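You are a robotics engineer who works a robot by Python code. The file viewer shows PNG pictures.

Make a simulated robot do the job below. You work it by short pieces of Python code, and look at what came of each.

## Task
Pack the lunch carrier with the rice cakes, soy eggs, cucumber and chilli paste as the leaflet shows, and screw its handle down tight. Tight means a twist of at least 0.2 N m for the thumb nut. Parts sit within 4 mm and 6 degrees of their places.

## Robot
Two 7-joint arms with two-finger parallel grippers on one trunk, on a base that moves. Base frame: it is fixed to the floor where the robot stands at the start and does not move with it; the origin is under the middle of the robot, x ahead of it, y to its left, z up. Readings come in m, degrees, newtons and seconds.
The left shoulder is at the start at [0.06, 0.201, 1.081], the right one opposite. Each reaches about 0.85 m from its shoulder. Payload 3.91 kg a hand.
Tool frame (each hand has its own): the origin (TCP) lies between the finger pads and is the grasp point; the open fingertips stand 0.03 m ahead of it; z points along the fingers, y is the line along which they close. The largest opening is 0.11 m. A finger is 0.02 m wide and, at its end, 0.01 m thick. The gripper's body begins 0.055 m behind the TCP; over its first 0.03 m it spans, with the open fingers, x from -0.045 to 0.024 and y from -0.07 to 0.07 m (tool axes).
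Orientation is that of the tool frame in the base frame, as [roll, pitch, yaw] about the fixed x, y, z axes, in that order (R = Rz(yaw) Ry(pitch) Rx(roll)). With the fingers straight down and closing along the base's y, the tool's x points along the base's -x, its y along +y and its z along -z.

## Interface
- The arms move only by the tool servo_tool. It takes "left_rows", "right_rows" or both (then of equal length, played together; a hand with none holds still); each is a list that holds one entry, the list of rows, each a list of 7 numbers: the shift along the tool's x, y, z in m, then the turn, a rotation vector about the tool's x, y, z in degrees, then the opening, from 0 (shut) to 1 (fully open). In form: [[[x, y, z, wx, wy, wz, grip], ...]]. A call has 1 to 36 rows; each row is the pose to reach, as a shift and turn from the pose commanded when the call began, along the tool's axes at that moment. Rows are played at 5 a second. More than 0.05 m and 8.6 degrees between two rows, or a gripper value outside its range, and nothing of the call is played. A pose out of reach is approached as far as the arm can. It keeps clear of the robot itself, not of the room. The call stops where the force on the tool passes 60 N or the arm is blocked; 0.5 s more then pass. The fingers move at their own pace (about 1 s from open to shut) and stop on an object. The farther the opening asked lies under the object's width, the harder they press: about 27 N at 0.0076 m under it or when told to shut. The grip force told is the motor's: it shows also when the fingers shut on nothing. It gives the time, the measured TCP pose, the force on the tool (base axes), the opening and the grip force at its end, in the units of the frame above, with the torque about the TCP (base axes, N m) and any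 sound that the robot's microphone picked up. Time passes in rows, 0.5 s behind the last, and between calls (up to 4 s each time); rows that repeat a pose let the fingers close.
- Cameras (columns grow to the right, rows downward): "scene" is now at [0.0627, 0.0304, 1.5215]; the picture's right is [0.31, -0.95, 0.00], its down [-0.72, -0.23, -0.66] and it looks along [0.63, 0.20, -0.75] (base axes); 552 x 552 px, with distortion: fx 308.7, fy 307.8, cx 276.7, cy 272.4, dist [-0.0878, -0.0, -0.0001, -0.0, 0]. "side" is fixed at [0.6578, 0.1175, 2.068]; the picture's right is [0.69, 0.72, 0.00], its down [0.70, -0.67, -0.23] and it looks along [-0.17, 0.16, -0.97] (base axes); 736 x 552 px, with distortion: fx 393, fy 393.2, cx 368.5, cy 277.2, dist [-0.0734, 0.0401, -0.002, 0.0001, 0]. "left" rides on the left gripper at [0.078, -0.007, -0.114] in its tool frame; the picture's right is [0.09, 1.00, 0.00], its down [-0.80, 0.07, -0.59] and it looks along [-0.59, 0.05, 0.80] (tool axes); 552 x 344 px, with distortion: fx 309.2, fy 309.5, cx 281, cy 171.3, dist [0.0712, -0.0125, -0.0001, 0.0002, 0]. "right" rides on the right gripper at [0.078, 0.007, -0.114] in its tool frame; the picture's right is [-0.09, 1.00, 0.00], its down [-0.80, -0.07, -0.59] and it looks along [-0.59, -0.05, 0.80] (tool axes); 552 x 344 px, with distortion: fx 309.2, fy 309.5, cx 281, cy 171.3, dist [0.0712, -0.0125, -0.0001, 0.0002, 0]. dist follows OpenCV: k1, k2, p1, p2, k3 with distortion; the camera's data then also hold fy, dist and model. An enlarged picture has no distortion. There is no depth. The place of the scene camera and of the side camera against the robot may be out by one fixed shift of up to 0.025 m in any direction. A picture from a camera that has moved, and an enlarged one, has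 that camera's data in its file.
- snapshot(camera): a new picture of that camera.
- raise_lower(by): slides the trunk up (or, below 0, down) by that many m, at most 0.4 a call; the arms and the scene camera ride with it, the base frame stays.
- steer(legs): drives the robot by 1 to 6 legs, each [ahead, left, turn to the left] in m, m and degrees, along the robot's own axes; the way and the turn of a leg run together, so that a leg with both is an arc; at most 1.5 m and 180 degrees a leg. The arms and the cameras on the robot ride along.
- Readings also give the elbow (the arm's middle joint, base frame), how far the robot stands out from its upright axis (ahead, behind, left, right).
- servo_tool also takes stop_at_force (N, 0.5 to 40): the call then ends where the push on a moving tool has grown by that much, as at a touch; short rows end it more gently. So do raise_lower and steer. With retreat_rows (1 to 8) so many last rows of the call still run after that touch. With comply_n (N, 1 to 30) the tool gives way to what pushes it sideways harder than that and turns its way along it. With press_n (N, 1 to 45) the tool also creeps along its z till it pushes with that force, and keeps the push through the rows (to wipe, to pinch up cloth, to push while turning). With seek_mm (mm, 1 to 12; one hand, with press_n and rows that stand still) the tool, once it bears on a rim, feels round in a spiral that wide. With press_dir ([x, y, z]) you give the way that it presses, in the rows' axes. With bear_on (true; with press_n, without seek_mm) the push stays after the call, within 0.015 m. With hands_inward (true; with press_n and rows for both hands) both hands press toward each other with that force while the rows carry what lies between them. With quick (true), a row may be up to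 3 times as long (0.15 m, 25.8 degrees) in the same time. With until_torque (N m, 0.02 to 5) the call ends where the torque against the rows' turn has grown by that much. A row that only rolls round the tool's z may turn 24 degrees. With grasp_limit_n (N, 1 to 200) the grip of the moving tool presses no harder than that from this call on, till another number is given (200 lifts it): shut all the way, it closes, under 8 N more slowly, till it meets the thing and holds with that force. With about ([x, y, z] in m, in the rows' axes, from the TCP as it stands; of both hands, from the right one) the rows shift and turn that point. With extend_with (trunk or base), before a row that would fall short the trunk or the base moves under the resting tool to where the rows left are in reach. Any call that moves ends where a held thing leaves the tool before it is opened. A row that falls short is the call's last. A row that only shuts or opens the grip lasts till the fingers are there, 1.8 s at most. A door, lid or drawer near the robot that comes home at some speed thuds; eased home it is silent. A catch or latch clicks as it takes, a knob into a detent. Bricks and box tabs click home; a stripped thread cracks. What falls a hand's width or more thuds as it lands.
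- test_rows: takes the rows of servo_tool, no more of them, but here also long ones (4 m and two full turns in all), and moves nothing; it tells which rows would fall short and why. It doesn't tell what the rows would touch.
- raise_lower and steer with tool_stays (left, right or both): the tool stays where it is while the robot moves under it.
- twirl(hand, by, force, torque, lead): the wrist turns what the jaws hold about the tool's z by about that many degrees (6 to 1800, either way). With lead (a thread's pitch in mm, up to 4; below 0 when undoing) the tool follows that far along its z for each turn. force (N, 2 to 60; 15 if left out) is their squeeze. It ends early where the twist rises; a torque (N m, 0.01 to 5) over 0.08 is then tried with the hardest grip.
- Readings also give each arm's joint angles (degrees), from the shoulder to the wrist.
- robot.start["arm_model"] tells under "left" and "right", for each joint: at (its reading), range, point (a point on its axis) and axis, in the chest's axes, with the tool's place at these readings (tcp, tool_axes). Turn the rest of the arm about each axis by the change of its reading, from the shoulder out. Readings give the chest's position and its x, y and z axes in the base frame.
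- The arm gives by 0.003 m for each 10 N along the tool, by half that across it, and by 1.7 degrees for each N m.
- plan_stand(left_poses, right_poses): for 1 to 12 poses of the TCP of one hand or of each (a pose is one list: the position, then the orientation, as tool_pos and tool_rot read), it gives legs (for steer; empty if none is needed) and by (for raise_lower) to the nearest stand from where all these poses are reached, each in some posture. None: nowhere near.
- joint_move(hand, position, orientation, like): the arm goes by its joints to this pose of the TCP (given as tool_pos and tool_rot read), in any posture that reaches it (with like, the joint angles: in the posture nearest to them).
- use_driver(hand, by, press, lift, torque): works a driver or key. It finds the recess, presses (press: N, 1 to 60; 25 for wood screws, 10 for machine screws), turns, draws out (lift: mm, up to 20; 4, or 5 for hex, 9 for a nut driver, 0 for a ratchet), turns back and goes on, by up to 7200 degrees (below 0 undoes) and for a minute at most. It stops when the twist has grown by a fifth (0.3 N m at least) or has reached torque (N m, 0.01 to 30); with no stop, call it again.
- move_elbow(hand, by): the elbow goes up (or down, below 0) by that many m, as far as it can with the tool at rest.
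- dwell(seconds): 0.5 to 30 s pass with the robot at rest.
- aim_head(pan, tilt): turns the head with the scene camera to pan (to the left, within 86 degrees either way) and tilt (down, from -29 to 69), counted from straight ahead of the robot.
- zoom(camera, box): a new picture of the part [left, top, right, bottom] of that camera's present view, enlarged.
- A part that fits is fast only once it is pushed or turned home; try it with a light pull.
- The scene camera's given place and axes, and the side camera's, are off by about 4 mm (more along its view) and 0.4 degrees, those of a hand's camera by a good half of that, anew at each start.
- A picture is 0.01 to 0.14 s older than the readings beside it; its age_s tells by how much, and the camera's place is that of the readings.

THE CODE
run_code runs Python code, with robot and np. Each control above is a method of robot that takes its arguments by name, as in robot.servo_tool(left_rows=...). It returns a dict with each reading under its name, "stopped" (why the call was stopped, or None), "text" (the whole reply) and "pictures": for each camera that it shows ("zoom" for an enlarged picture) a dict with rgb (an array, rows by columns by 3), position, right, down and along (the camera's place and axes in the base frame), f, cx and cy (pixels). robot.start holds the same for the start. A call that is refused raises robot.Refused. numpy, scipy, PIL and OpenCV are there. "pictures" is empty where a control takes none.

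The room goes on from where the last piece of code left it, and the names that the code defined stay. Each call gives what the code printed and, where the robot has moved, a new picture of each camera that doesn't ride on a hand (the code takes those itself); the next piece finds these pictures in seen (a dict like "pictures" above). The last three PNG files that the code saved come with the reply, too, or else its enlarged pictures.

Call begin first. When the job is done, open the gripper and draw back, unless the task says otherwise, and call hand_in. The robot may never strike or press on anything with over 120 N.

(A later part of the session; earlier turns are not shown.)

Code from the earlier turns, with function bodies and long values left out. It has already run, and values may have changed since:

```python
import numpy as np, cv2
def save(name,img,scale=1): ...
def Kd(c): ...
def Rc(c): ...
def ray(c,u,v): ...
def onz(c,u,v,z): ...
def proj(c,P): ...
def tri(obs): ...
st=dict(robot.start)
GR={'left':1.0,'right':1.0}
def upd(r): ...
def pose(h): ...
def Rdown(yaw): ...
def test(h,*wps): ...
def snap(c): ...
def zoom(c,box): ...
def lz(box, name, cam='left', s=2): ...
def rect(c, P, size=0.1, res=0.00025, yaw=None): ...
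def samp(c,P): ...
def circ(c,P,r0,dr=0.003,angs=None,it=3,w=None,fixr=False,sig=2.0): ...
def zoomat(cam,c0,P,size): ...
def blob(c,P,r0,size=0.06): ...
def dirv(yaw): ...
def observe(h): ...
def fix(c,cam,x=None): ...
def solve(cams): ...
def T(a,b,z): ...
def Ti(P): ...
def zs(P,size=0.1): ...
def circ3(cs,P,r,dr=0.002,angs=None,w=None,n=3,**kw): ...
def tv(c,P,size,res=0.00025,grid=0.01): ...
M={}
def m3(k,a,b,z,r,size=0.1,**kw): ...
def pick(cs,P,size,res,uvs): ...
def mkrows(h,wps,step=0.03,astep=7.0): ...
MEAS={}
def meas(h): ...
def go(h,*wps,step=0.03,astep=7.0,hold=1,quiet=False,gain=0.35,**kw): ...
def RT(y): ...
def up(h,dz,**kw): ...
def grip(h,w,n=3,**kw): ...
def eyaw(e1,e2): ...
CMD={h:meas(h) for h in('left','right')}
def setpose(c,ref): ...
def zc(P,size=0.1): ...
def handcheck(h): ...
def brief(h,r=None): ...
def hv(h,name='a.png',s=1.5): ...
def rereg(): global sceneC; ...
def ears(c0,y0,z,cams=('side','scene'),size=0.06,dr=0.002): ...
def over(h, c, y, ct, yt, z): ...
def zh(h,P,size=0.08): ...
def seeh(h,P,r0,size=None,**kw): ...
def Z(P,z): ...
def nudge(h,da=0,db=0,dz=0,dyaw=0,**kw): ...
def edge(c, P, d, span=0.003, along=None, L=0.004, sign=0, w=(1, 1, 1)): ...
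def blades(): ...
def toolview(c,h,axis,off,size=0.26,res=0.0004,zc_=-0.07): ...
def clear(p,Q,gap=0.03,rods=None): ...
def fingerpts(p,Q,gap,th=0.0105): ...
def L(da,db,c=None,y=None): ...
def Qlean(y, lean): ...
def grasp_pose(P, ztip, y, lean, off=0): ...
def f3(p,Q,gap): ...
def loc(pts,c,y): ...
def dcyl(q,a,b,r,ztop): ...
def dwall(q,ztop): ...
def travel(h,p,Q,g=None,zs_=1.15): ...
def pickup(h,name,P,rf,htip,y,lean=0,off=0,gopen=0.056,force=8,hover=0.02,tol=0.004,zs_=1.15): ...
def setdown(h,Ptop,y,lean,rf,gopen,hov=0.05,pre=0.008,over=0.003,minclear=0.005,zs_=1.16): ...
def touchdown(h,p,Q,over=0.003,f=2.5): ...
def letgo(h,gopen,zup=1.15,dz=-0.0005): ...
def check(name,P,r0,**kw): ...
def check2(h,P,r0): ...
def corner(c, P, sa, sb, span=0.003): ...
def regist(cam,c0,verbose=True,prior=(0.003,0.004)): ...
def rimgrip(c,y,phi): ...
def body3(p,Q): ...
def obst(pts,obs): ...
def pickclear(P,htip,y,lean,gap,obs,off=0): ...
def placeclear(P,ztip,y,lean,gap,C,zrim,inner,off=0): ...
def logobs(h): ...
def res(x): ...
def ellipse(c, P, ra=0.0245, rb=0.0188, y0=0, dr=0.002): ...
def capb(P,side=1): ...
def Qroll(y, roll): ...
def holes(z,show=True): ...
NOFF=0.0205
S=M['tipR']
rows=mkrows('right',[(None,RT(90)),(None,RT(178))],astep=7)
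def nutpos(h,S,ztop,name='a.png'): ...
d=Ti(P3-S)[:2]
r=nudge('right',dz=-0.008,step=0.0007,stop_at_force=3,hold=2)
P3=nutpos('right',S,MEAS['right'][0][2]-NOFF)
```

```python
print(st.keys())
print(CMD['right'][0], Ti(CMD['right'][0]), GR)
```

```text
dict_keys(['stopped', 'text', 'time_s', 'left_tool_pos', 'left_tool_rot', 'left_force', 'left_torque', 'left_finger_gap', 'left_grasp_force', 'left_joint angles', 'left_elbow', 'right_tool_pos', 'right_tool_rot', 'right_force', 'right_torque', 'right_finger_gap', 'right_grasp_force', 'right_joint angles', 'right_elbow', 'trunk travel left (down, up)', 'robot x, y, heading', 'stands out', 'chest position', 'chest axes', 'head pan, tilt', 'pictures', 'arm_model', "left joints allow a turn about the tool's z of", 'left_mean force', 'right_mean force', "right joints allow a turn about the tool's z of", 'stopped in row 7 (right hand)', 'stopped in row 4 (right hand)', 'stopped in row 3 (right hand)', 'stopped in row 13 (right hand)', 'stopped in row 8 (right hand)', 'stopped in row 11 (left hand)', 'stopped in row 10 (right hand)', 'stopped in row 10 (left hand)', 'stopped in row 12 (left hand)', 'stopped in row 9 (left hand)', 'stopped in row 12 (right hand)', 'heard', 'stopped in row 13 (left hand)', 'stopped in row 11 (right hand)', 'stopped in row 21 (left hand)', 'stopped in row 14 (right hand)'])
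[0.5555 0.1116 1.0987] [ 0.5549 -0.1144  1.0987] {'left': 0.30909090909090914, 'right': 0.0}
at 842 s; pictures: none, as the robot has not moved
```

```python
def roll(h,deg,step=12,lead=0.0,g=None,hold=1,**kw):
    g=GR[h] if g is None else g
    n=int(np.ceil(abs(deg)/step)); rows=[[0,0,float(lead*deg*i/n/360),0,0,float(deg*i/n),float(g)] for i in range(1,n+1)]; rows+=[rows[-1]]*hold
    r=upd(robot.servo_tool(**{h+'_rows':[rows]},**kw)); GR[h]=g; CMD[h]=meas(h); brief(h,r); return r
r=robot.dwell(seconds=1); upd(r); meas('right'); brief('right',r)
r=roll('right',120,step=10,press_n=3,until_torque=0.15)
print(r['text'])
nutpos('right',M['tipR'],CMD['right'][0][2]-0.021)
```

```text
right abz [ 0.5549 -0.1144  1.0987] yaw -181.9 tilt [0.1 0.1] F [-0.4 -1.4 -1. ] T [-0.04 -0.01 -0.06] gap 0.023 gf 16.2 ch 1.0820 
right abz [ 0.5554 -0.1144  1.0983] yaw 58.1 tilt [ 0.4 -0.1] F [ 0.  -2.5  1.3] T [ 0.01 -0.    0.04] gap 0.023 gf 16.1 ch 1.0820 
time_s: 846.2
left_tool_pos: [0.3358, 0.4057, 1.1899]
left_tool_rot: [180.0, -0.2, 173.4]
left_force: [0.4, -0.6, 0.2]
left_torque: [-0.02, 0.01, 0.01]
left_finger_gap: 0.0341
left_grasp_force: 0.1
left_joint angles: [13.6, -2.6, 13.9, 93.4, -19.4, 89.4, -29.0]
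left_elbow: [0.0493, 0.2838, 1.4045]
right_tool_pos: [0.5554, 0.1112, 1.098]
right_tool_rot: [-179.6, 0.1, -98.9]
right_force: [1.0, -2.3, 1.3]
right_torque: [0.01, 0.0, 0.04]
right_finger_gap: 0.023
right_grasp_force: 16.1
right_joint angles: [-17.6, 30.0, 18.0, 87.9, -26.4, 76.6, -14.8]
right_elbow: [0.4309, -0.1677, 1.3755]
right joints allow a turn about the tool's z of: [260.0, -180.0]
trunk travel left (down, up): [-0.526, 0.064]
robot x, y, heading: [0.1235, -0.0179, 23.0]
stands out: [0.505, 0.287, 0.373, 0.327]
chest position: [0.1295, -0.0205, 1.082]
chest axes: [[0.9204, 0.3909, -0.0013], [-0.3909, 0.9204, -0.0003], [0.0011, 0.0008, 1.0]]
head pan, tilt: [2.9, 55.0]
   scene hole [ 0.83 -1.3 ] 3.35 0.72 outer [ 0.53 -0.78] 11.93 0.72
   hand hole [0.99 0.11] 3.93 0.83 outer [0.99 0.04] 12.51 0.87
   3D [ 0.12 -0.92  1.4 ] z 1.0787
at 846 s; pictures: scene, side, a.png
```

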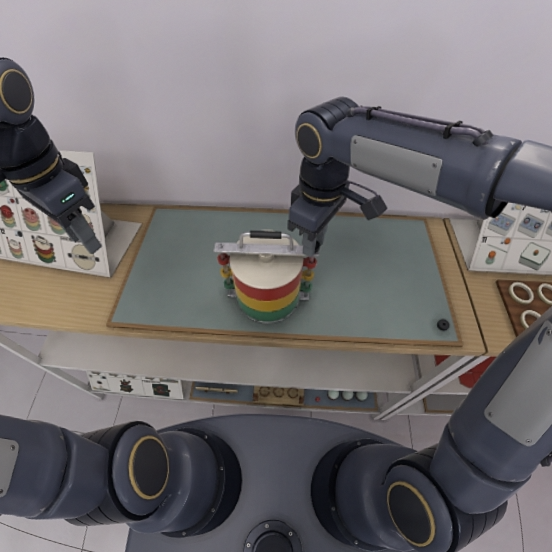

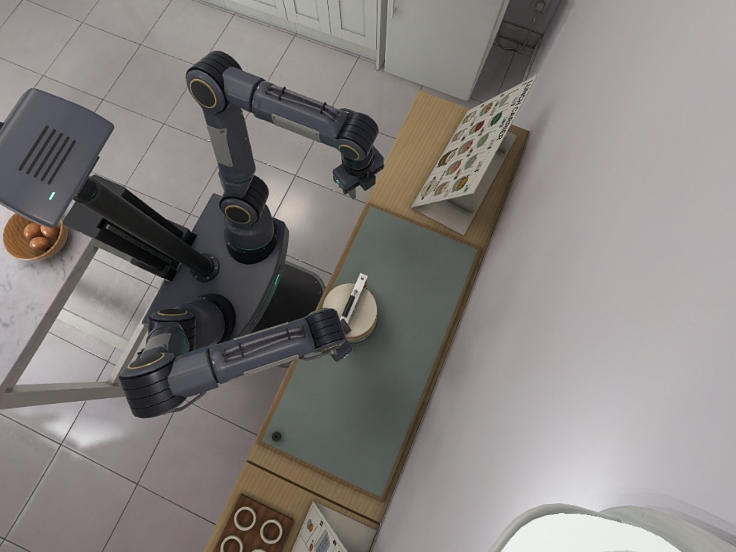

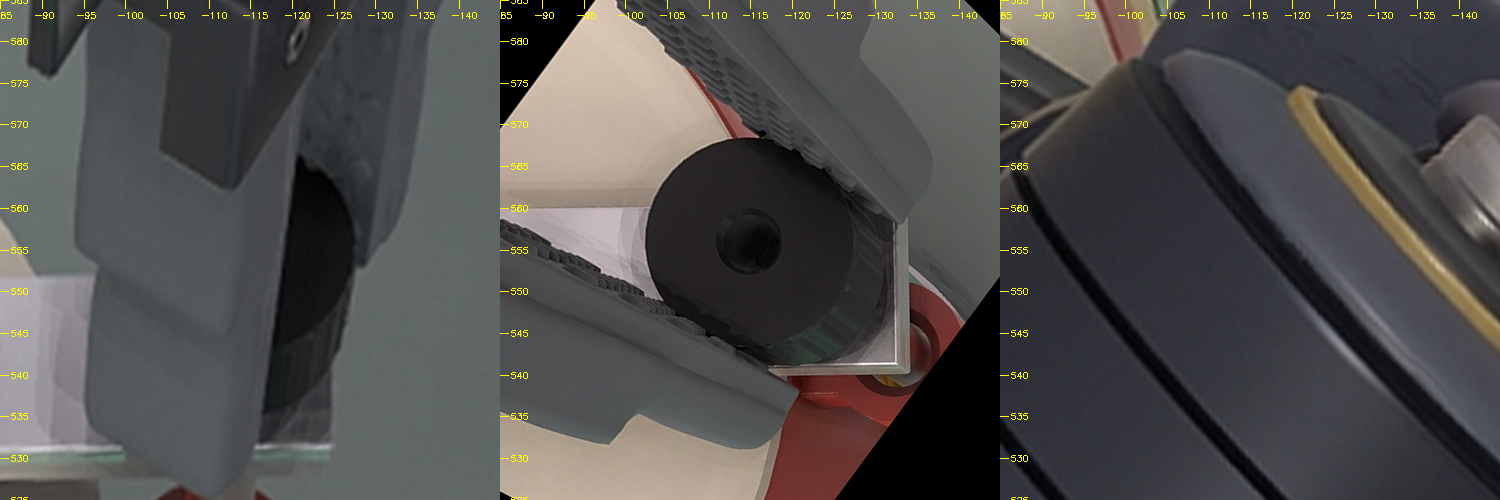

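```python
r=roll('right',170,step=12,press_n=3,until_torque=0.15)
r=robot.dwell(seconds=1); upd(r); meas('right'); brief('right',r)
print(st["right joints allow a turn about the tool's z of"])
nutpos('right',M['tipR'],CMD['right'][0][2]-0.021)
```

```text
right abz [ 0.5549 -0.1144  1.0973] yaw -112.4 tilt [ 0.1 -0.2] F [ 1.2 -3.   4.6] T [-0.02  0.02  0.  ] gap 0.0234 gf 15.5 ch 1.0821 
right abz [ 0.5549 -0.1144  1.0973] yaw -112.4 tilt [ 0.1 -0.1] F [-0.  -2.5  4.8] T [ 0.01 -0.01  0.04] gap 0.0234 gf 16.6 ch 1.0820 
[90.0, -340.0]
   scene hole [-1.5  -2.99] 3.48 0.73 outer [-2.08 -2.47] 12.01 0.58
   hand hole [0.63 2.07] 3.48 0.74 outer [0.49 1.76] 12.48 0.83
   3D [ 0.17 -1.69 -3.37] z 1.0729
at 851 s; pictures: scene, side, a.png
```

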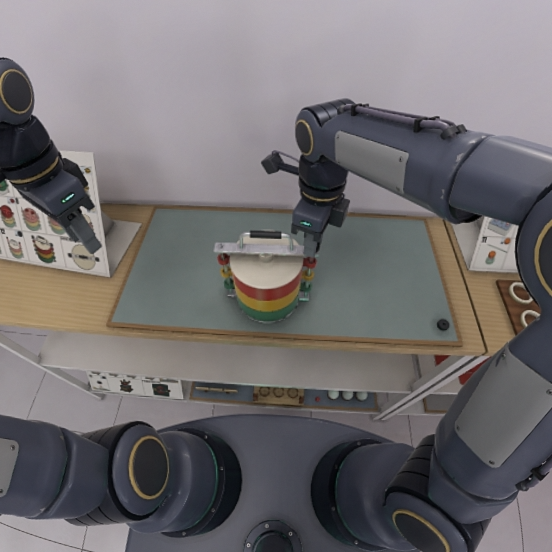

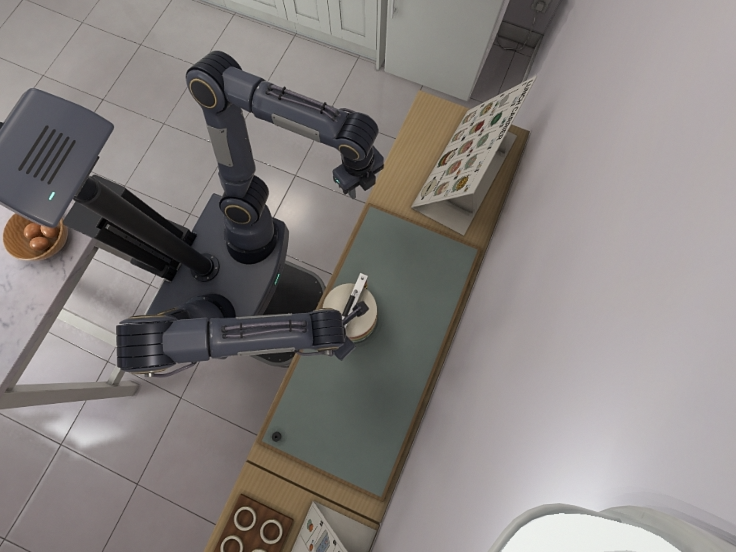

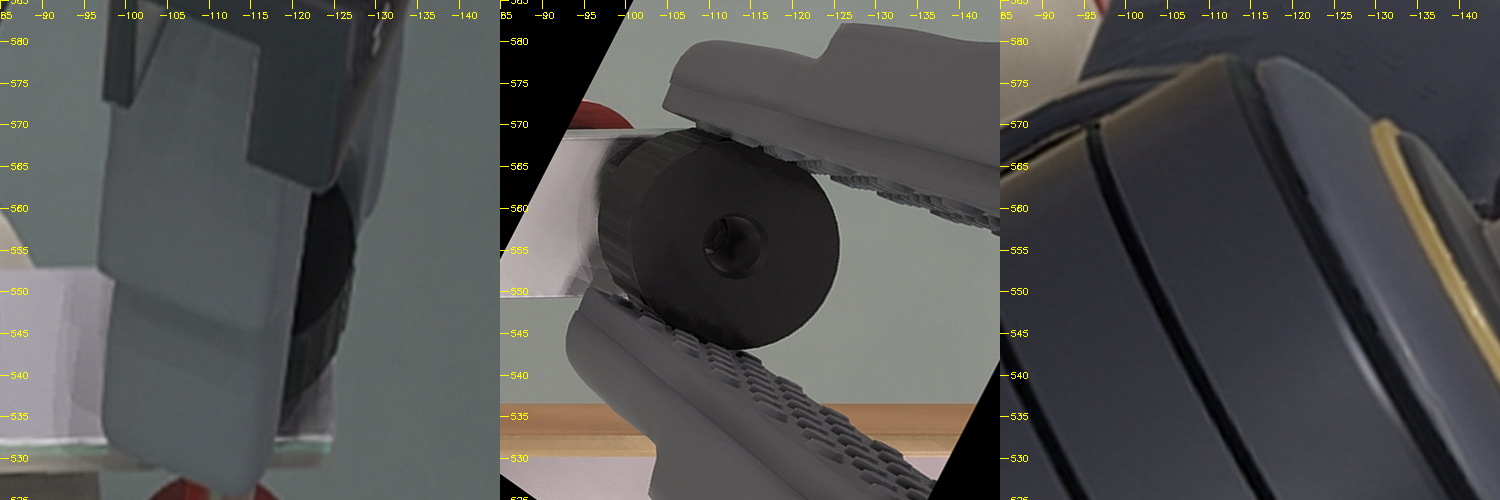

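```python
nudge('right',dz=0.0008,db=-0.0003)
grip('right',0.032,4)
p,Q=CMD['right']; go('right',(T(0.555,-0.1148,1.0995),RT(-112.4)),gain=0,step=0.003)
r=roll('right',-112.4,step=12,until_torque=0.15)
rereg()
nutpos('right',M['tipR'],1.0765)
```

```text
right abz [ 0.5548 -0.1144  1.0972] yaw -112.4 tilt [ 0.1 -0.1] F [-0.4 -1.6  2.3] T [-0.03 -0.04 -0.05] gap 0.0234 gf 16.1 ch 1.0819 
right abz [ 0.5554 -0.1151  1.0968] yaw -111.8 tilt [ 0.1 -0.1] F [-0.  -0.4  0.3] T [-0.01  0.   -0.01] gap 0.032 gf 0.0 ch 1.0820 
right abz [ 0.5554 -0.1143  1.0979] yaw -111.9 tilt [-0.   0.2] F [ 0.2 -0.3  0.4] T [ 0.03 -0.   -0.02] gap 0.032 gf 0.1 ch 1.0820 
right abz [ 0.5551 -0.1142  1.0983] yaw 0.6 tilt [-0.2 -0. ] F [-0.1 -0.7  0.1] T [-0.02 -0.   -0.04] gap 0.032 gf 0.1 ch 1.0820 
reg 5 shift [-0.2  0.1 -0.1] rms 0.11
   scene hole [ 0.08 -0.08] 3.44 0.69 outer [ 0.43 -0.16] 12.64 0.91
   hand hole [-0.21  0.75] 3.64 0.87 outer [0.06 0.68] 12.67 0.89
   3D [-1.47  0.47  1.96] z 1.0785
at 856 s; pictures: scene, side, a.png
```

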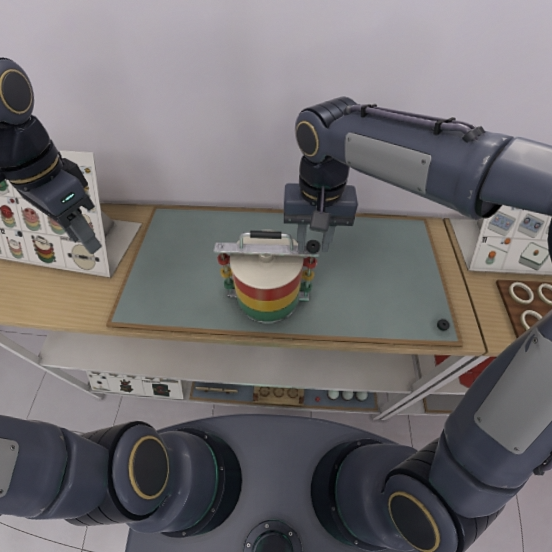

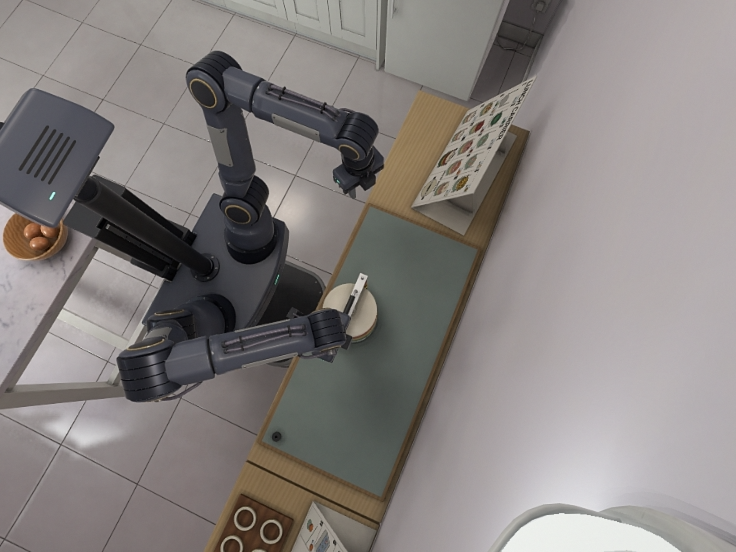

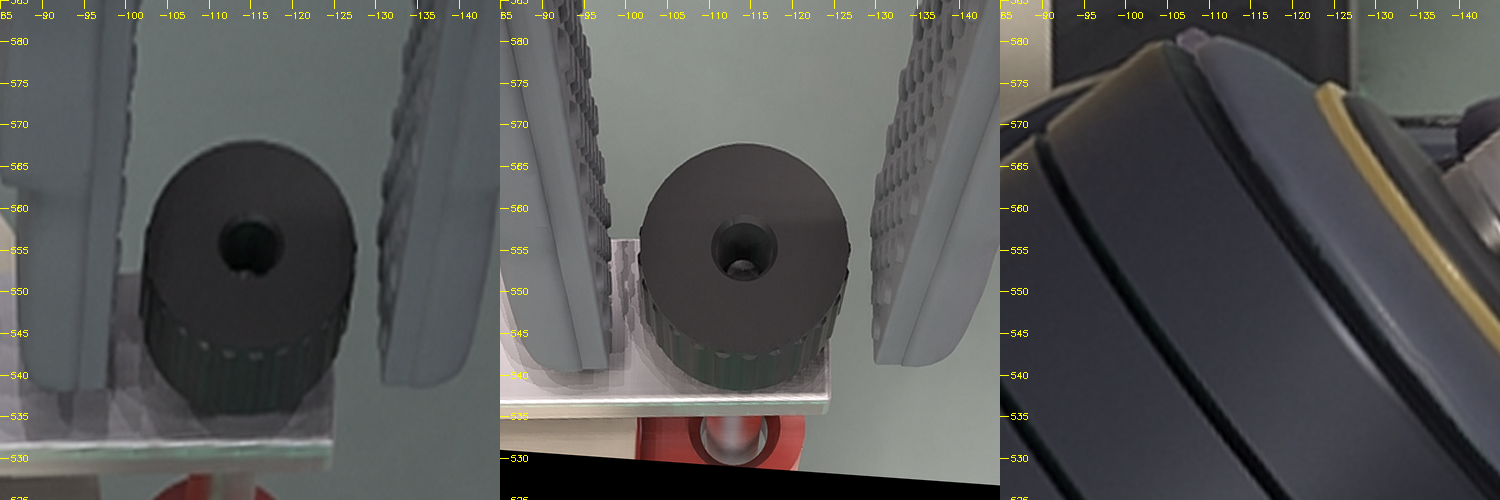

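```python
nudge('right',dz=0.0008,quiet=True)
r=upd(robot.twirl(hand='right',by=360,force=15,lead=1.0,torque=0.3))
print(r['text'])
CMD['right']=meas('right'); GR['right']=st['right_finger_gap']/0.11; brief('right',r)
nutpos('right',M['tipR'],1.0755)
```

```text
time_s: 875.9
left_tool_pos: [0.335, 0.4063, 1.1908]
left_tool_rot: [180.0, -0.1, 173.4]
left_force: [-0.5, -0.2, 0.2]
left_mean force: [-0.06, -0.3, -0.08]
left_torque: [0.0, 0.02, -0.01]
left_finger_gap: 0.0341
left_grasp_force: 0.1
left_joint angles: [13.6, -2.7, 13.9, 93.5, -19.4, 89.3, -29.0]
left_elbow: [0.0493, 0.2838, 1.4045]
right_tool_pos: [0.5547, 0.1121, 1.0982]
right_tool_rot: [-179.6, 0.0, 23.6]
right_force: [0.0, 0.1, -0.6]
right_mean force: [0.08, -0.18, -0.24]
right_torque: [0.0, 0.03, -0.02]
right_finger_gap: 0.0374
right_grasp_force: 0.2
right_joint angles: [-74.2, 56.7, -81.7, 87.8, 36.5, 81.5, 172.6]
right_elbow: [0.2592, 0.0267, 1.3484]
trunk travel left (down, up): [-0.527, 0.063]
robot x, y, heading: [0.1235, -0.0179, 23.0]
stands out: [0.548, 0.287, 0.374, 0.291]
chest position: [0.1292, -0.0198, 1.0824]
chest axes: [[0.9204, 0.3909, -0.0013], [-0.3909, 0.9204, -0.001], [0.0008, 0.0014, 1.0]]
head pan, tilt: [2.9, 55.0]
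fingers rolled: 360.0
strokes: 3
right abz [ 0.5546 -0.1143  1.0982] yaw -179.4 tilt [-0.   0.4] F [ 0.  -0.2 -0.2] T [ 0.01  0.03 -0.02] gap 0.0374 gf 0.2 ch 1.0824 
   scene hole [-1.62  0.19] 3.66 0.68 outer [-1.99  0.21] 12.59 0.52
   hand hole [ 0.6  -0.42] 3.31 0.74 outer [ 1.65 -0.53] 12.59 0.89
   3D [-0.3  -0.17 -1.58] z 1.0739
at 876 s; pictures: scene, side, a.png
```

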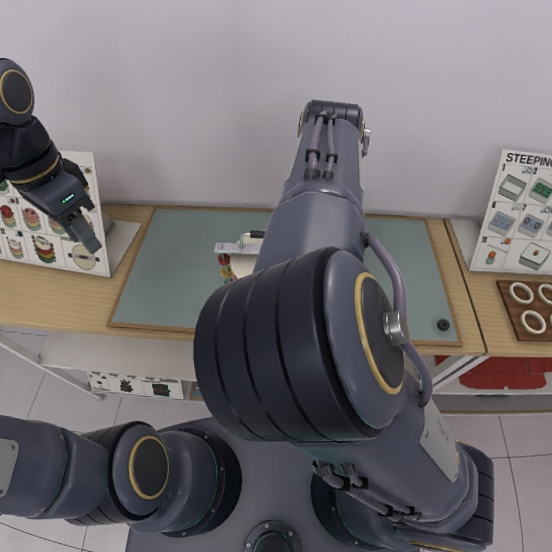

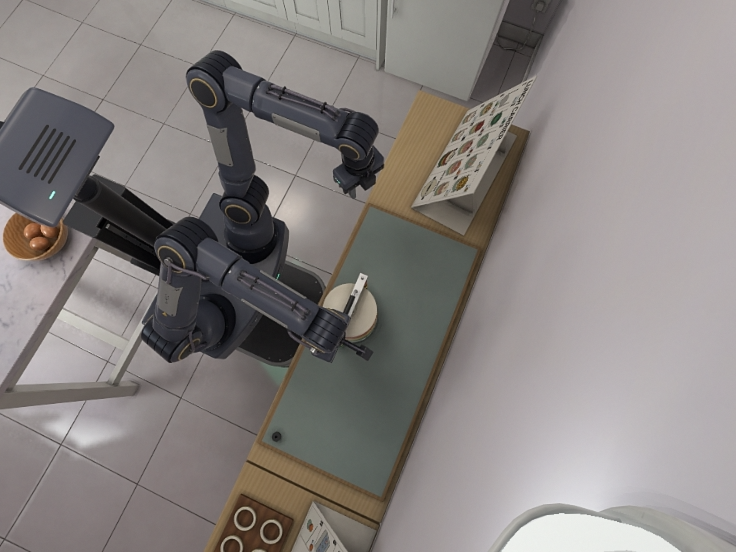

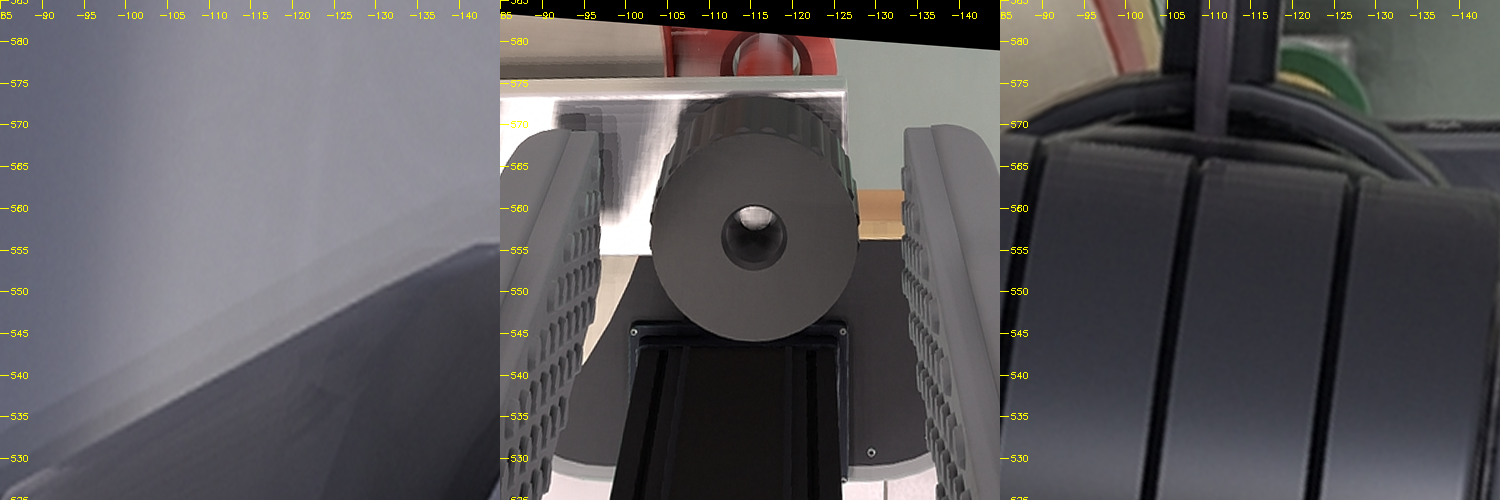

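```python
grip('right',0.033,2)
r=roll('right',-180,step=12,until_torque=0.15)
print(st['right_joint angles'],st['right_elbow'],st.get("right joints allow a turn about the tool's z of"))
nutpos('right',M['tipR'],1.0755)
```

```text
right abz [ 0.5541 -0.1139  1.0983] yaw -179.5 tilt [-0.1  0.1] F [-0.1  0.   0.1] T [ 0.    0.   -0.04] gap 0.0335 gf 0.0 ch 1.0824 
right abz [ 0.5548 -0.1141  1.0986] yaw 0.8 tilt [0.1 0.2] F [ 1.  -0.1 -0.2] T [0.02 0.04 0.02] gap 0.0335 gf 0.1 ch 1.0816 
[-56.9, 34.1, -39.7, 87.7, 2.6, 72.1, 19.3] [0.3418, -0.0939, 1.3984] [200.0, -210.0]
   scene hole [ 0.47 -0.16] 3.55 0.79 outer [ 0.81 -0.21] 12.69 0.81
   hand hole [-0.91 -0.2 ] 3.57 0.79 outer [-0.88 -0.24] 12.7 0.81
   3D [-3.55  0.15  4.64] z 1.0801
at 880 s; pictures: scene, side, a.png
```

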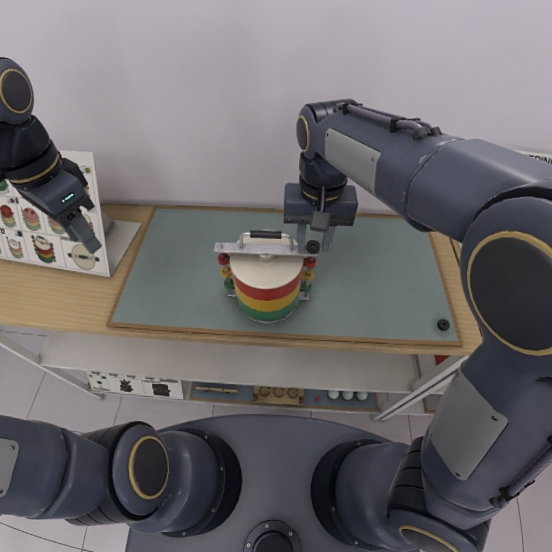

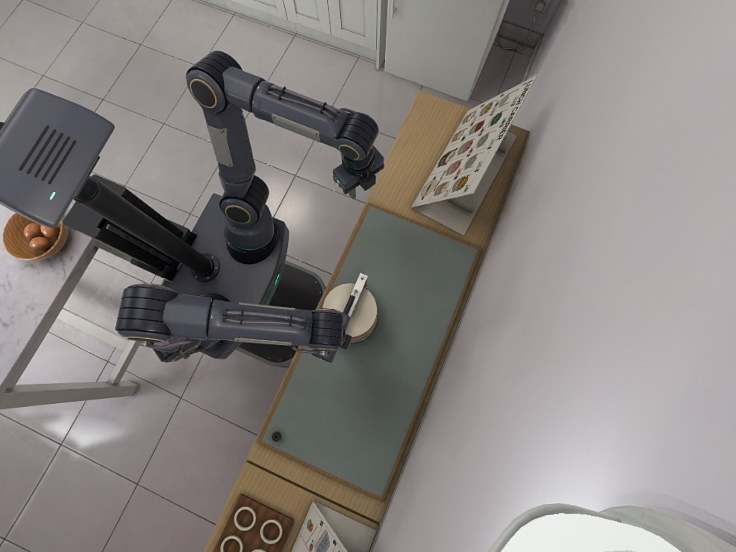

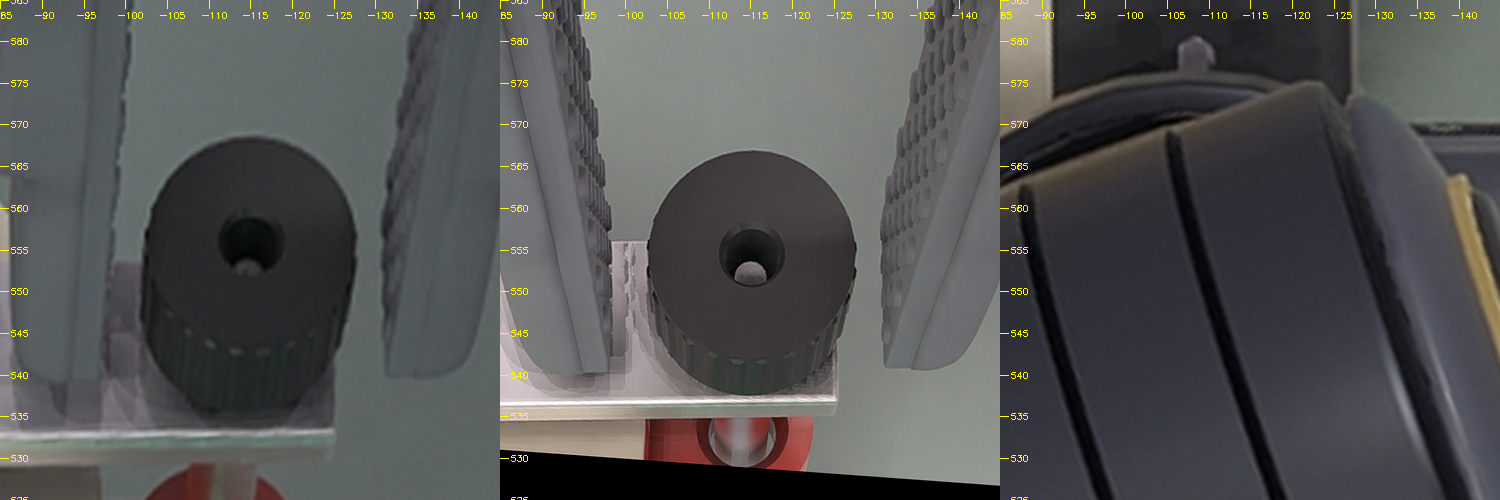

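```python
def tw(by,torque=0.3,force=15,lead=1.0):
    r=upd(robot.twirl(hand='right',by=by,force=force,lead=lead,torque=torque))
    L=r['text'].split('\n'); i=[k for k,l in enumerate(L) if l.startswith('head pan')][0]
    print(L[0],L[i+1:],'stopped',r['stopped'])
    CMD['right']=meas('right'); GR['right']=st['right_finger_gap']/0.11; brief('right',r); print(st['right_joint angles'],st['right_elbow']); return r
go('right',(T(0.555,-0.1148,1.0982),RT(0.8)),gain=0,step=0.003,quiet=True)
r=roll('right',-90,step=12,until_torque=0.15)
r=tw(720)
```

```text
right abz [ 0.5553 -0.1154  1.0978] yaw 90.7 tilt [-0.2  0.1] F [-1.2  0.6  0.1] T [-0.01  0.01 -0.02] gap 0.0335 gf 0.0 ch 1.0818 
time_s: 922.5 ['fingers rolled: 720.0', 'strokes: 5'] stopped None
right abz [ 0.5554 -0.116   1.096 ] yaw -90.2 tilt [-0.5  0.1] F [ 0.  -0.2 -0.4] T [-0.03 -0.01  0.01] gap 0.0382 gf 0.0 ch 1.0818 
[-62.6, 38.2, -50.7, 87.6, 10.3, 72.9, 103.8] [0.3165, -0.0682, 1.3959]
at 923 s; pictures: scene, side
```

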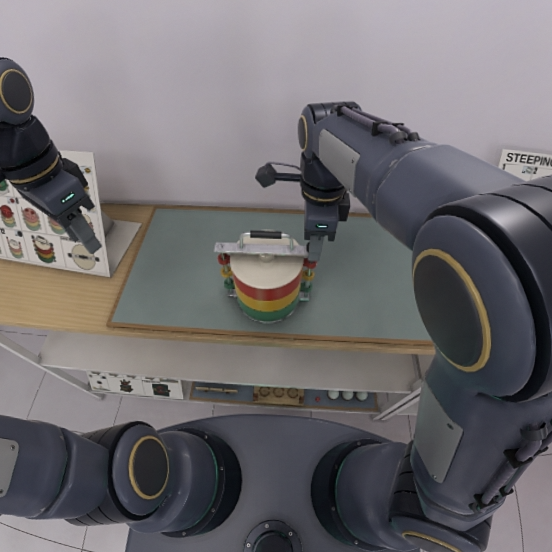

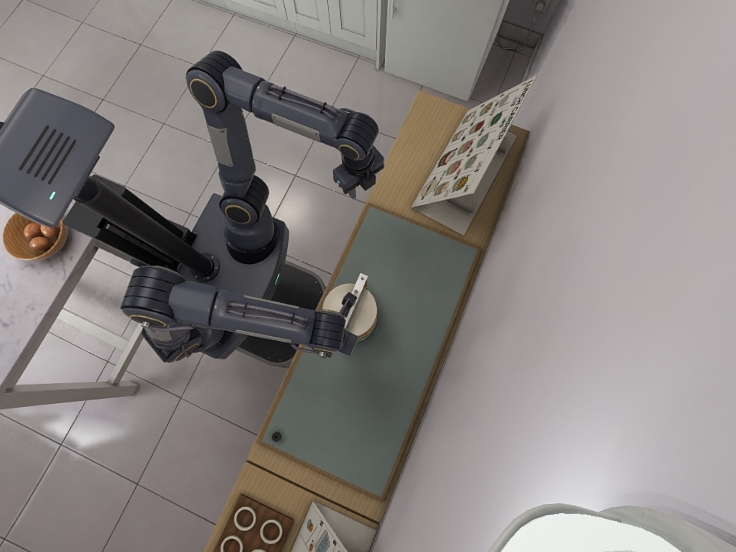

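```python
grip('right',0.033,2)
r=roll('right',-90,step=12,until_torque=0.15)
rereg()
nutpos('right',M['tipR'],1.0735)
```

```text
right abz [ 0.5557 -0.1146  1.0954] yaw -90.2 tilt [-0.6  0.1] F [-0.1  0.  -0.1] T [-0.   -0.01  0.02] gap 0.0332 gf 0.1 ch 1.0818 
right abz [ 0.5557 -0.1151  1.0955] yaw 0.0 tilt [-0.7  0.2] F [-0.2  0.2 -0.6] T [ 0.02  0.02 -0.02] gap 0.0332 gf 0.0 ch 1.0818 
reg 5 shift [-0.4  0.1  0.1] rms 0.12
   scene hole [-0.1  -0.17] 3.41 0.74 outer [ 0.1 -0.3] 12.71 0.83
   hand hole [-0.74 -0.71] 3.5 0.83 outer [-0.59 -0.92] 12.63 0.94
   3D [-1.51 -0.33  1.54] z 1.0750
at 926 s; pictures: scene, side, a.png
```

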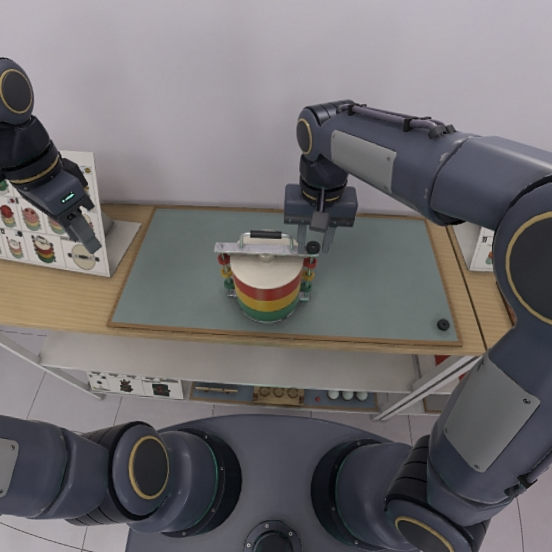

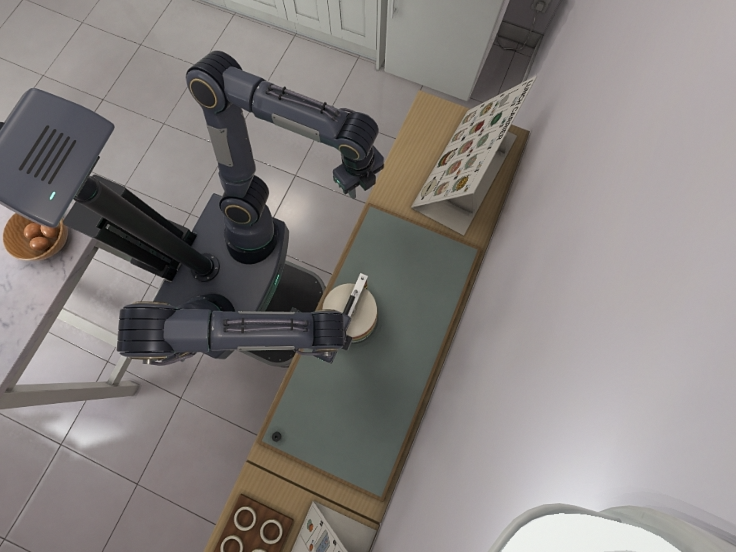

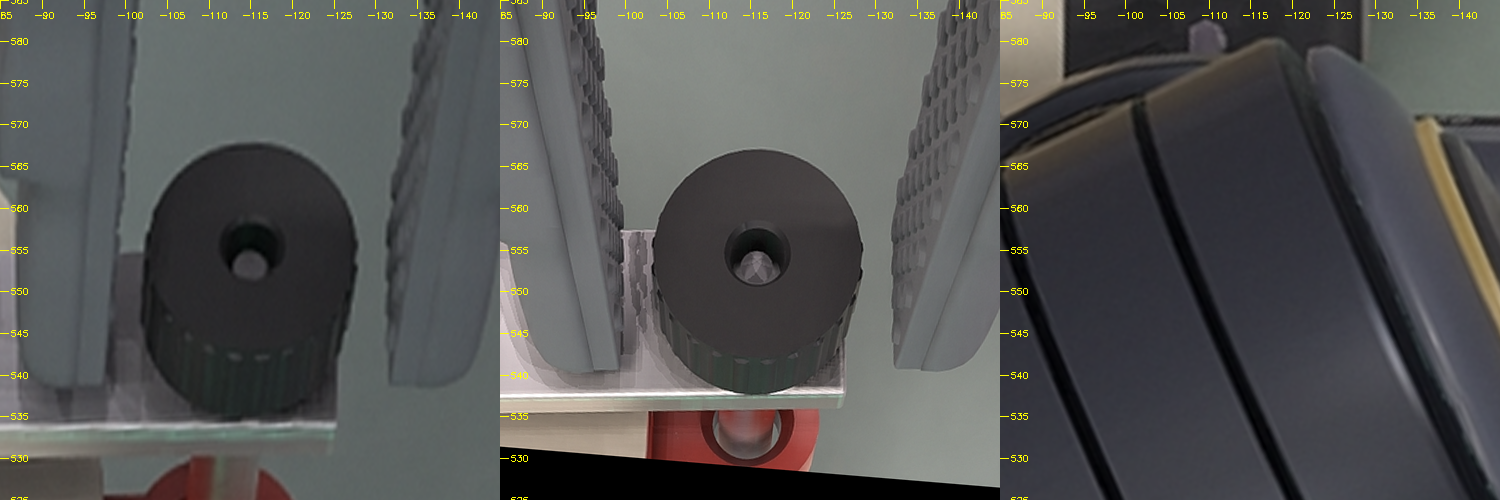

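```python
go('right',(T(0.555,-0.1148,1.096),RT(0)),gain=0,step=0.003,quiet=True)
r=roll('right',-90,step=12,until_torque=0.15)
r=tw(720,torque=0.08)
```

```text
right abz [ 0.5554 -0.1152  1.0961] yaw 89.9 tilt [ 0.1 -0.2] F [ 0.1 -0.5 -0.5] T [-0.01 -0.03  0.01] gap 0.0332 gf 0.0 ch 1.0822 
time_s: 942.1 ['fingers rolled: 37.0', 'strokes: 2', 'stopped: the twist at the wrist rose to the torque asked for'] stopped the twist at the wrist rose to the torque asked for
right abz [ 0.5551 -0.1148  1.0968] yaw 102.9 tilt [-0.2 -0.2] F [-0.6 -0.6 -0.4] T [-0.   -0.03 -0.02] gap 0.0381 gf 0.0 ch 1.0822 STOP the twist at the wrist rose to the torque asked for
[-32.6, 29.4, -3.7, 87.6, -16.4, 73.9, -67.5] [0.3971, -0.1453, 1.3894]
at 942 s; pictures: scene, side
```

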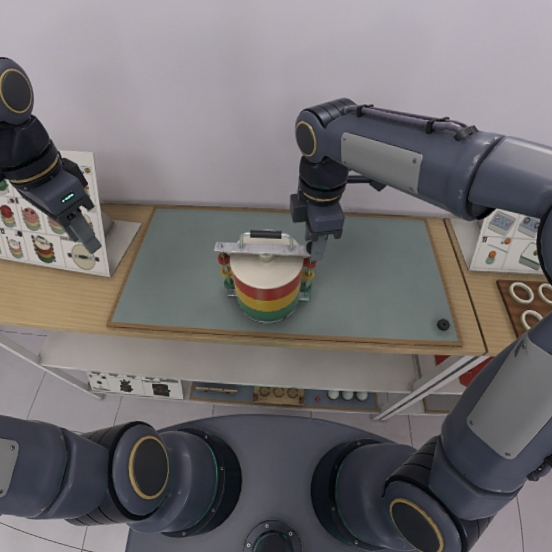

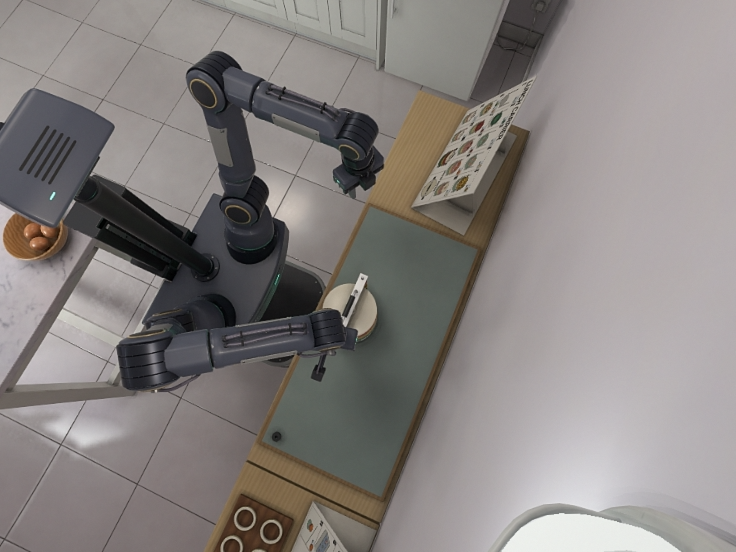

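```python
def tq(n=4):
    o=[];f=[]
    for i in range(n):
        r=upd(robot.dwell(seconds=0.5)); o.append(r['right_torque']); f.append(r['right_mean force'])
    return np.round(Ti(np.mean(o,0)),3),np.round(Ti(np.mean(f,0)),1)
go('right',(T(0.555,-0.1148,1.0955),RT(90),0.033/0.11),gain=0,step=0.003,quiet=True)
print('free',tq())
grip('right',0,6,grasp_limit_n=25)
print('gripped',tq())
for k in range(6):
    r=roll('right',2,step=1,hold=1); t,f=tq(3); print('   ',t,f)
    if t[2]>0.12: break
```

```text
free (array([ 0.   , -0.006, -0.005]), array([ 0.2, -0. ,  0. ]))
right abz [ 0.5557 -0.1155  1.095 ] yaw 90.4 tilt [-0.2 -0.1] F [-0.7 -0.1 -0.1] T [0.02 0.04 0.  ] gap 0.0239 gf 26.9 ch 1.0822 
gripped (array([-0.014,  0.03 ,  0.022]), array([-1. ,  0.1,  0.2]))
right abz [ 0.5556 -0.1157  1.0948] yaw 88.2 tilt [-0.1 -0.1] F [-0.2  0.8 -1. ] T [ 0.03 -0.05  0.1 ] gap 0.0239 gf 26.9 ch 1.0821 
    [ 0.031 -0.038  0.067] [-0.9  0.9 -0.1]
right abz [ 0.5558 -0.1152  1.0954] yaw 86.4 tilt [-0.1 -0.1] F [-0.2  1.2  0.2] T [-0.01  0.02  0.09] gap 0.0239 gf 27.3 ch 1.0822 
    [ 0.021 -0.02   0.047] [-1.   0.8  0. ]
right abz [ 0.5553 -0.1161  1.095 ] yaw 84.2 tilt [-0.1 -0.1] F [-1.4  1.  -0.2] T [ 0.04 -0.05  0.08] gap 0.0239 gf 27.6 ch 1.0822 
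    [ 0.025 -0.025  0.06 ] [-0.9  0.7 -0.2]
right abz [ 0.5555 -0.1156  1.0956] yaw 82.4 tilt [-0.1 -0.1] F [-0.5 -0.3  1.8] T [-0.04  0.02  0.07] gap 0.0239 gf 27.0 ch 1.0822 
    [ 0.017 -0.011  0.047] [-0.8  0.5  2. ]
right abz [ 0.5554 -0.1154  1.0946] yaw 80.2 tilt [-0.1 -0.2] F [-0.8 -1.5  2.2] T [ 0.05 -0.01  0.1 ] gap 0.0239 gf 27.0 ch 1.0822 
    [ 0.017 -0.054  0.037] [-0.8 -1.8  2. ]
right abz [ 0.556  -0.1154  1.0954] yaw 78.4 tilt [-0.1 -0.2] F [-0.3 -3.2  3.1] T [-0.02 -0.07  0.08] gap 0.0239 gf 26.8 ch 1.0822 
    [-0.082 -0.117  0.037] [-0.8 -2.2  2. ]
at 963 s; pictures: scene, side
```

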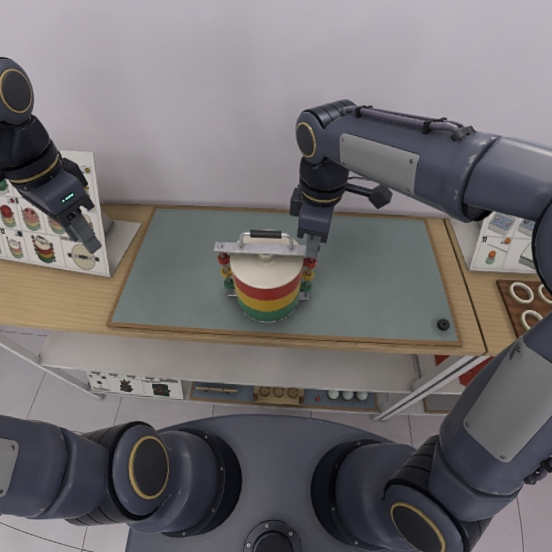

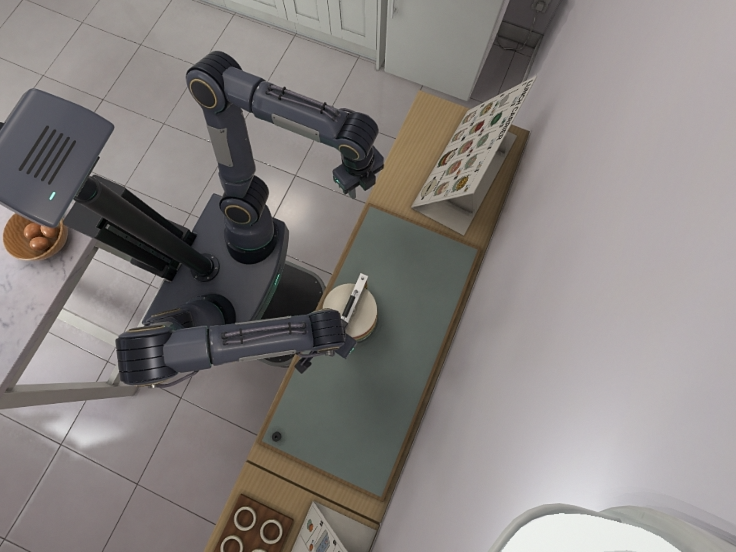

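```python
rereg()
P=Z((M['tipL']+M['tipR'])/2,1.061)
save('a.png',np.hstack([tv(zc(P,0.24),P,0.24,0.0004,0.01),tv(zs(P,0.24),P,0.24,0.0004,0.01)]))
hv('right','b.png')
P=M['tipL']; save('c.png',np.hstack([tv(zc(P,0.06),P,0.06,0.00012,0.005),tv(zs(P,0.06),P,0.06,0.00012,0.005)]))
```

```text
reg 5 shift [0.7 0.5 0.1] rms 0.12
at 963 s; pictures: a.png, b.png, c.png
```

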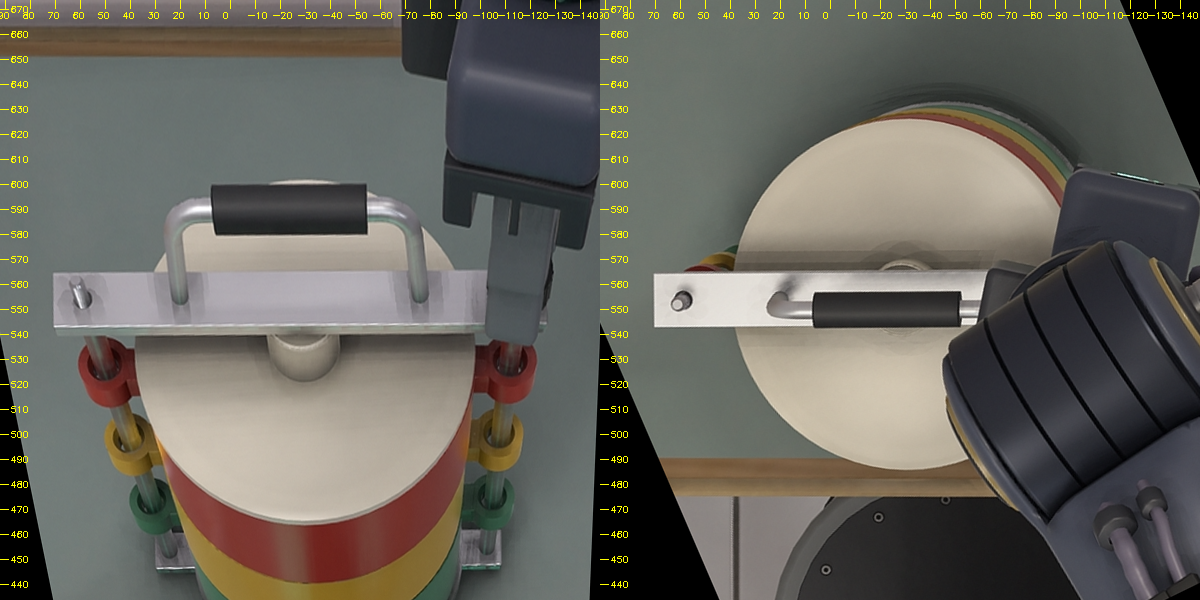

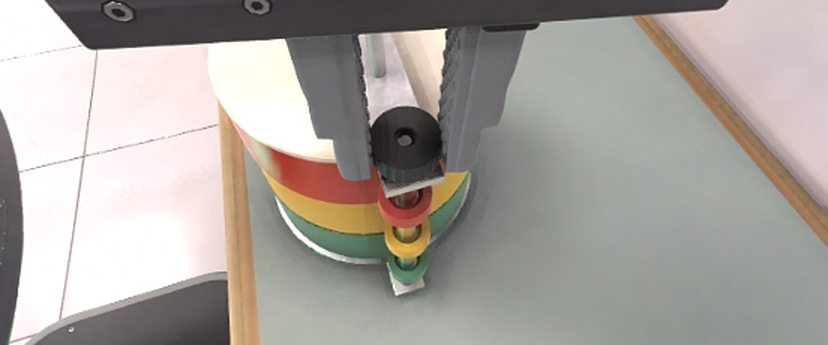

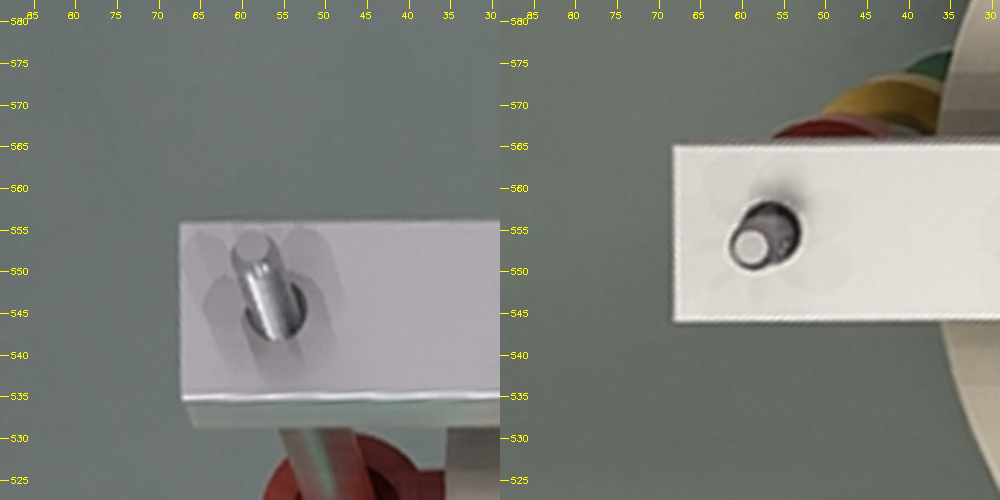

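```python
grip('right',0.034,4)
r=go('right',(CMD['right'][0]+[0,0,0.05],),step=0.005,hold=0,stop_at_force=4,gain=0)
assert not r['stopped']
go('right',(Z(CMD['right'][0],1.18),),step=0.02)
go('right',(T(0.52,-0.25,1.18),RT(0)),step=0.025,astep=6.5)
print(st['right_joint angles'],st['right_elbow'])
CMD['left']=meas('left')
print(test('left',(T(0.42,0.32,1.19),RT(-30))))
go('left',(T(0.42,0.32,1.19),RT(-30)),step=0.02)
rereg()
check('nutB',M['nutB'],0.0125)
```

```text
right abz [ 0.556  -0.1152  1.0948] yaw 78.3 tilt [ 0.1 -0.1] F [-0.1 -0.2  0.4] T [-0.   -0.03 -0.01] gap 0.0337 gf 0.1 ch 1.0822 
right abz [ 0.5552 -0.1144  1.1453] yaw 78.3 tilt [ 0.1 -0.1] F [ 0.1 -0.2  0. ] T [0.02 0.01 0.  ] gap 0.0337 gf 0.0 ch 1.0822 
right abz [ 0.5557 -0.1156  1.1795] yaw 78.3 tilt [ 0.1 -0.1] F [-0.2 -0.2  0.3] T [ 0.   -0.02  0.  ] gap 0.0337 gf 0.0 ch 1.0822 
right abz [ 0.5197 -0.2515  1.1789] yaw -0.4 tilt [-0.1  0.3] F [-0.9 -0.7 -0.3] T [-0.01  0.    0.01] gap 0.0337 gf 0.0 ch 1.0822 
[-37.7, 11.0, -22.0, 89.7, -14.9, 85.8, 18.2] [0.3413, -0.2341, 1.4056]
every row is in reach
left abz [0.4192 0.3191 1.189 ] yaw -30.1 tilt [-0.2 -0.2] F [-0.5 -0.2 -0.6] T [ 0.01 -0.02  0.02] gap 0.0341 gf 0.1 ch 1.0822 
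reg 4 shift [ 1.2 -0.1  0.1] rms 0.10
nutB [ 0.495  -0.4242  0.9007] err mm [0.1 0.2 0.5] [(0.0126, 0.87), (0.0125, 0.88)] 0.0
at 972 s; pictures: scene, side, 2697_zoom.png, 2698_zoom.png, 2699_zoom.png
```

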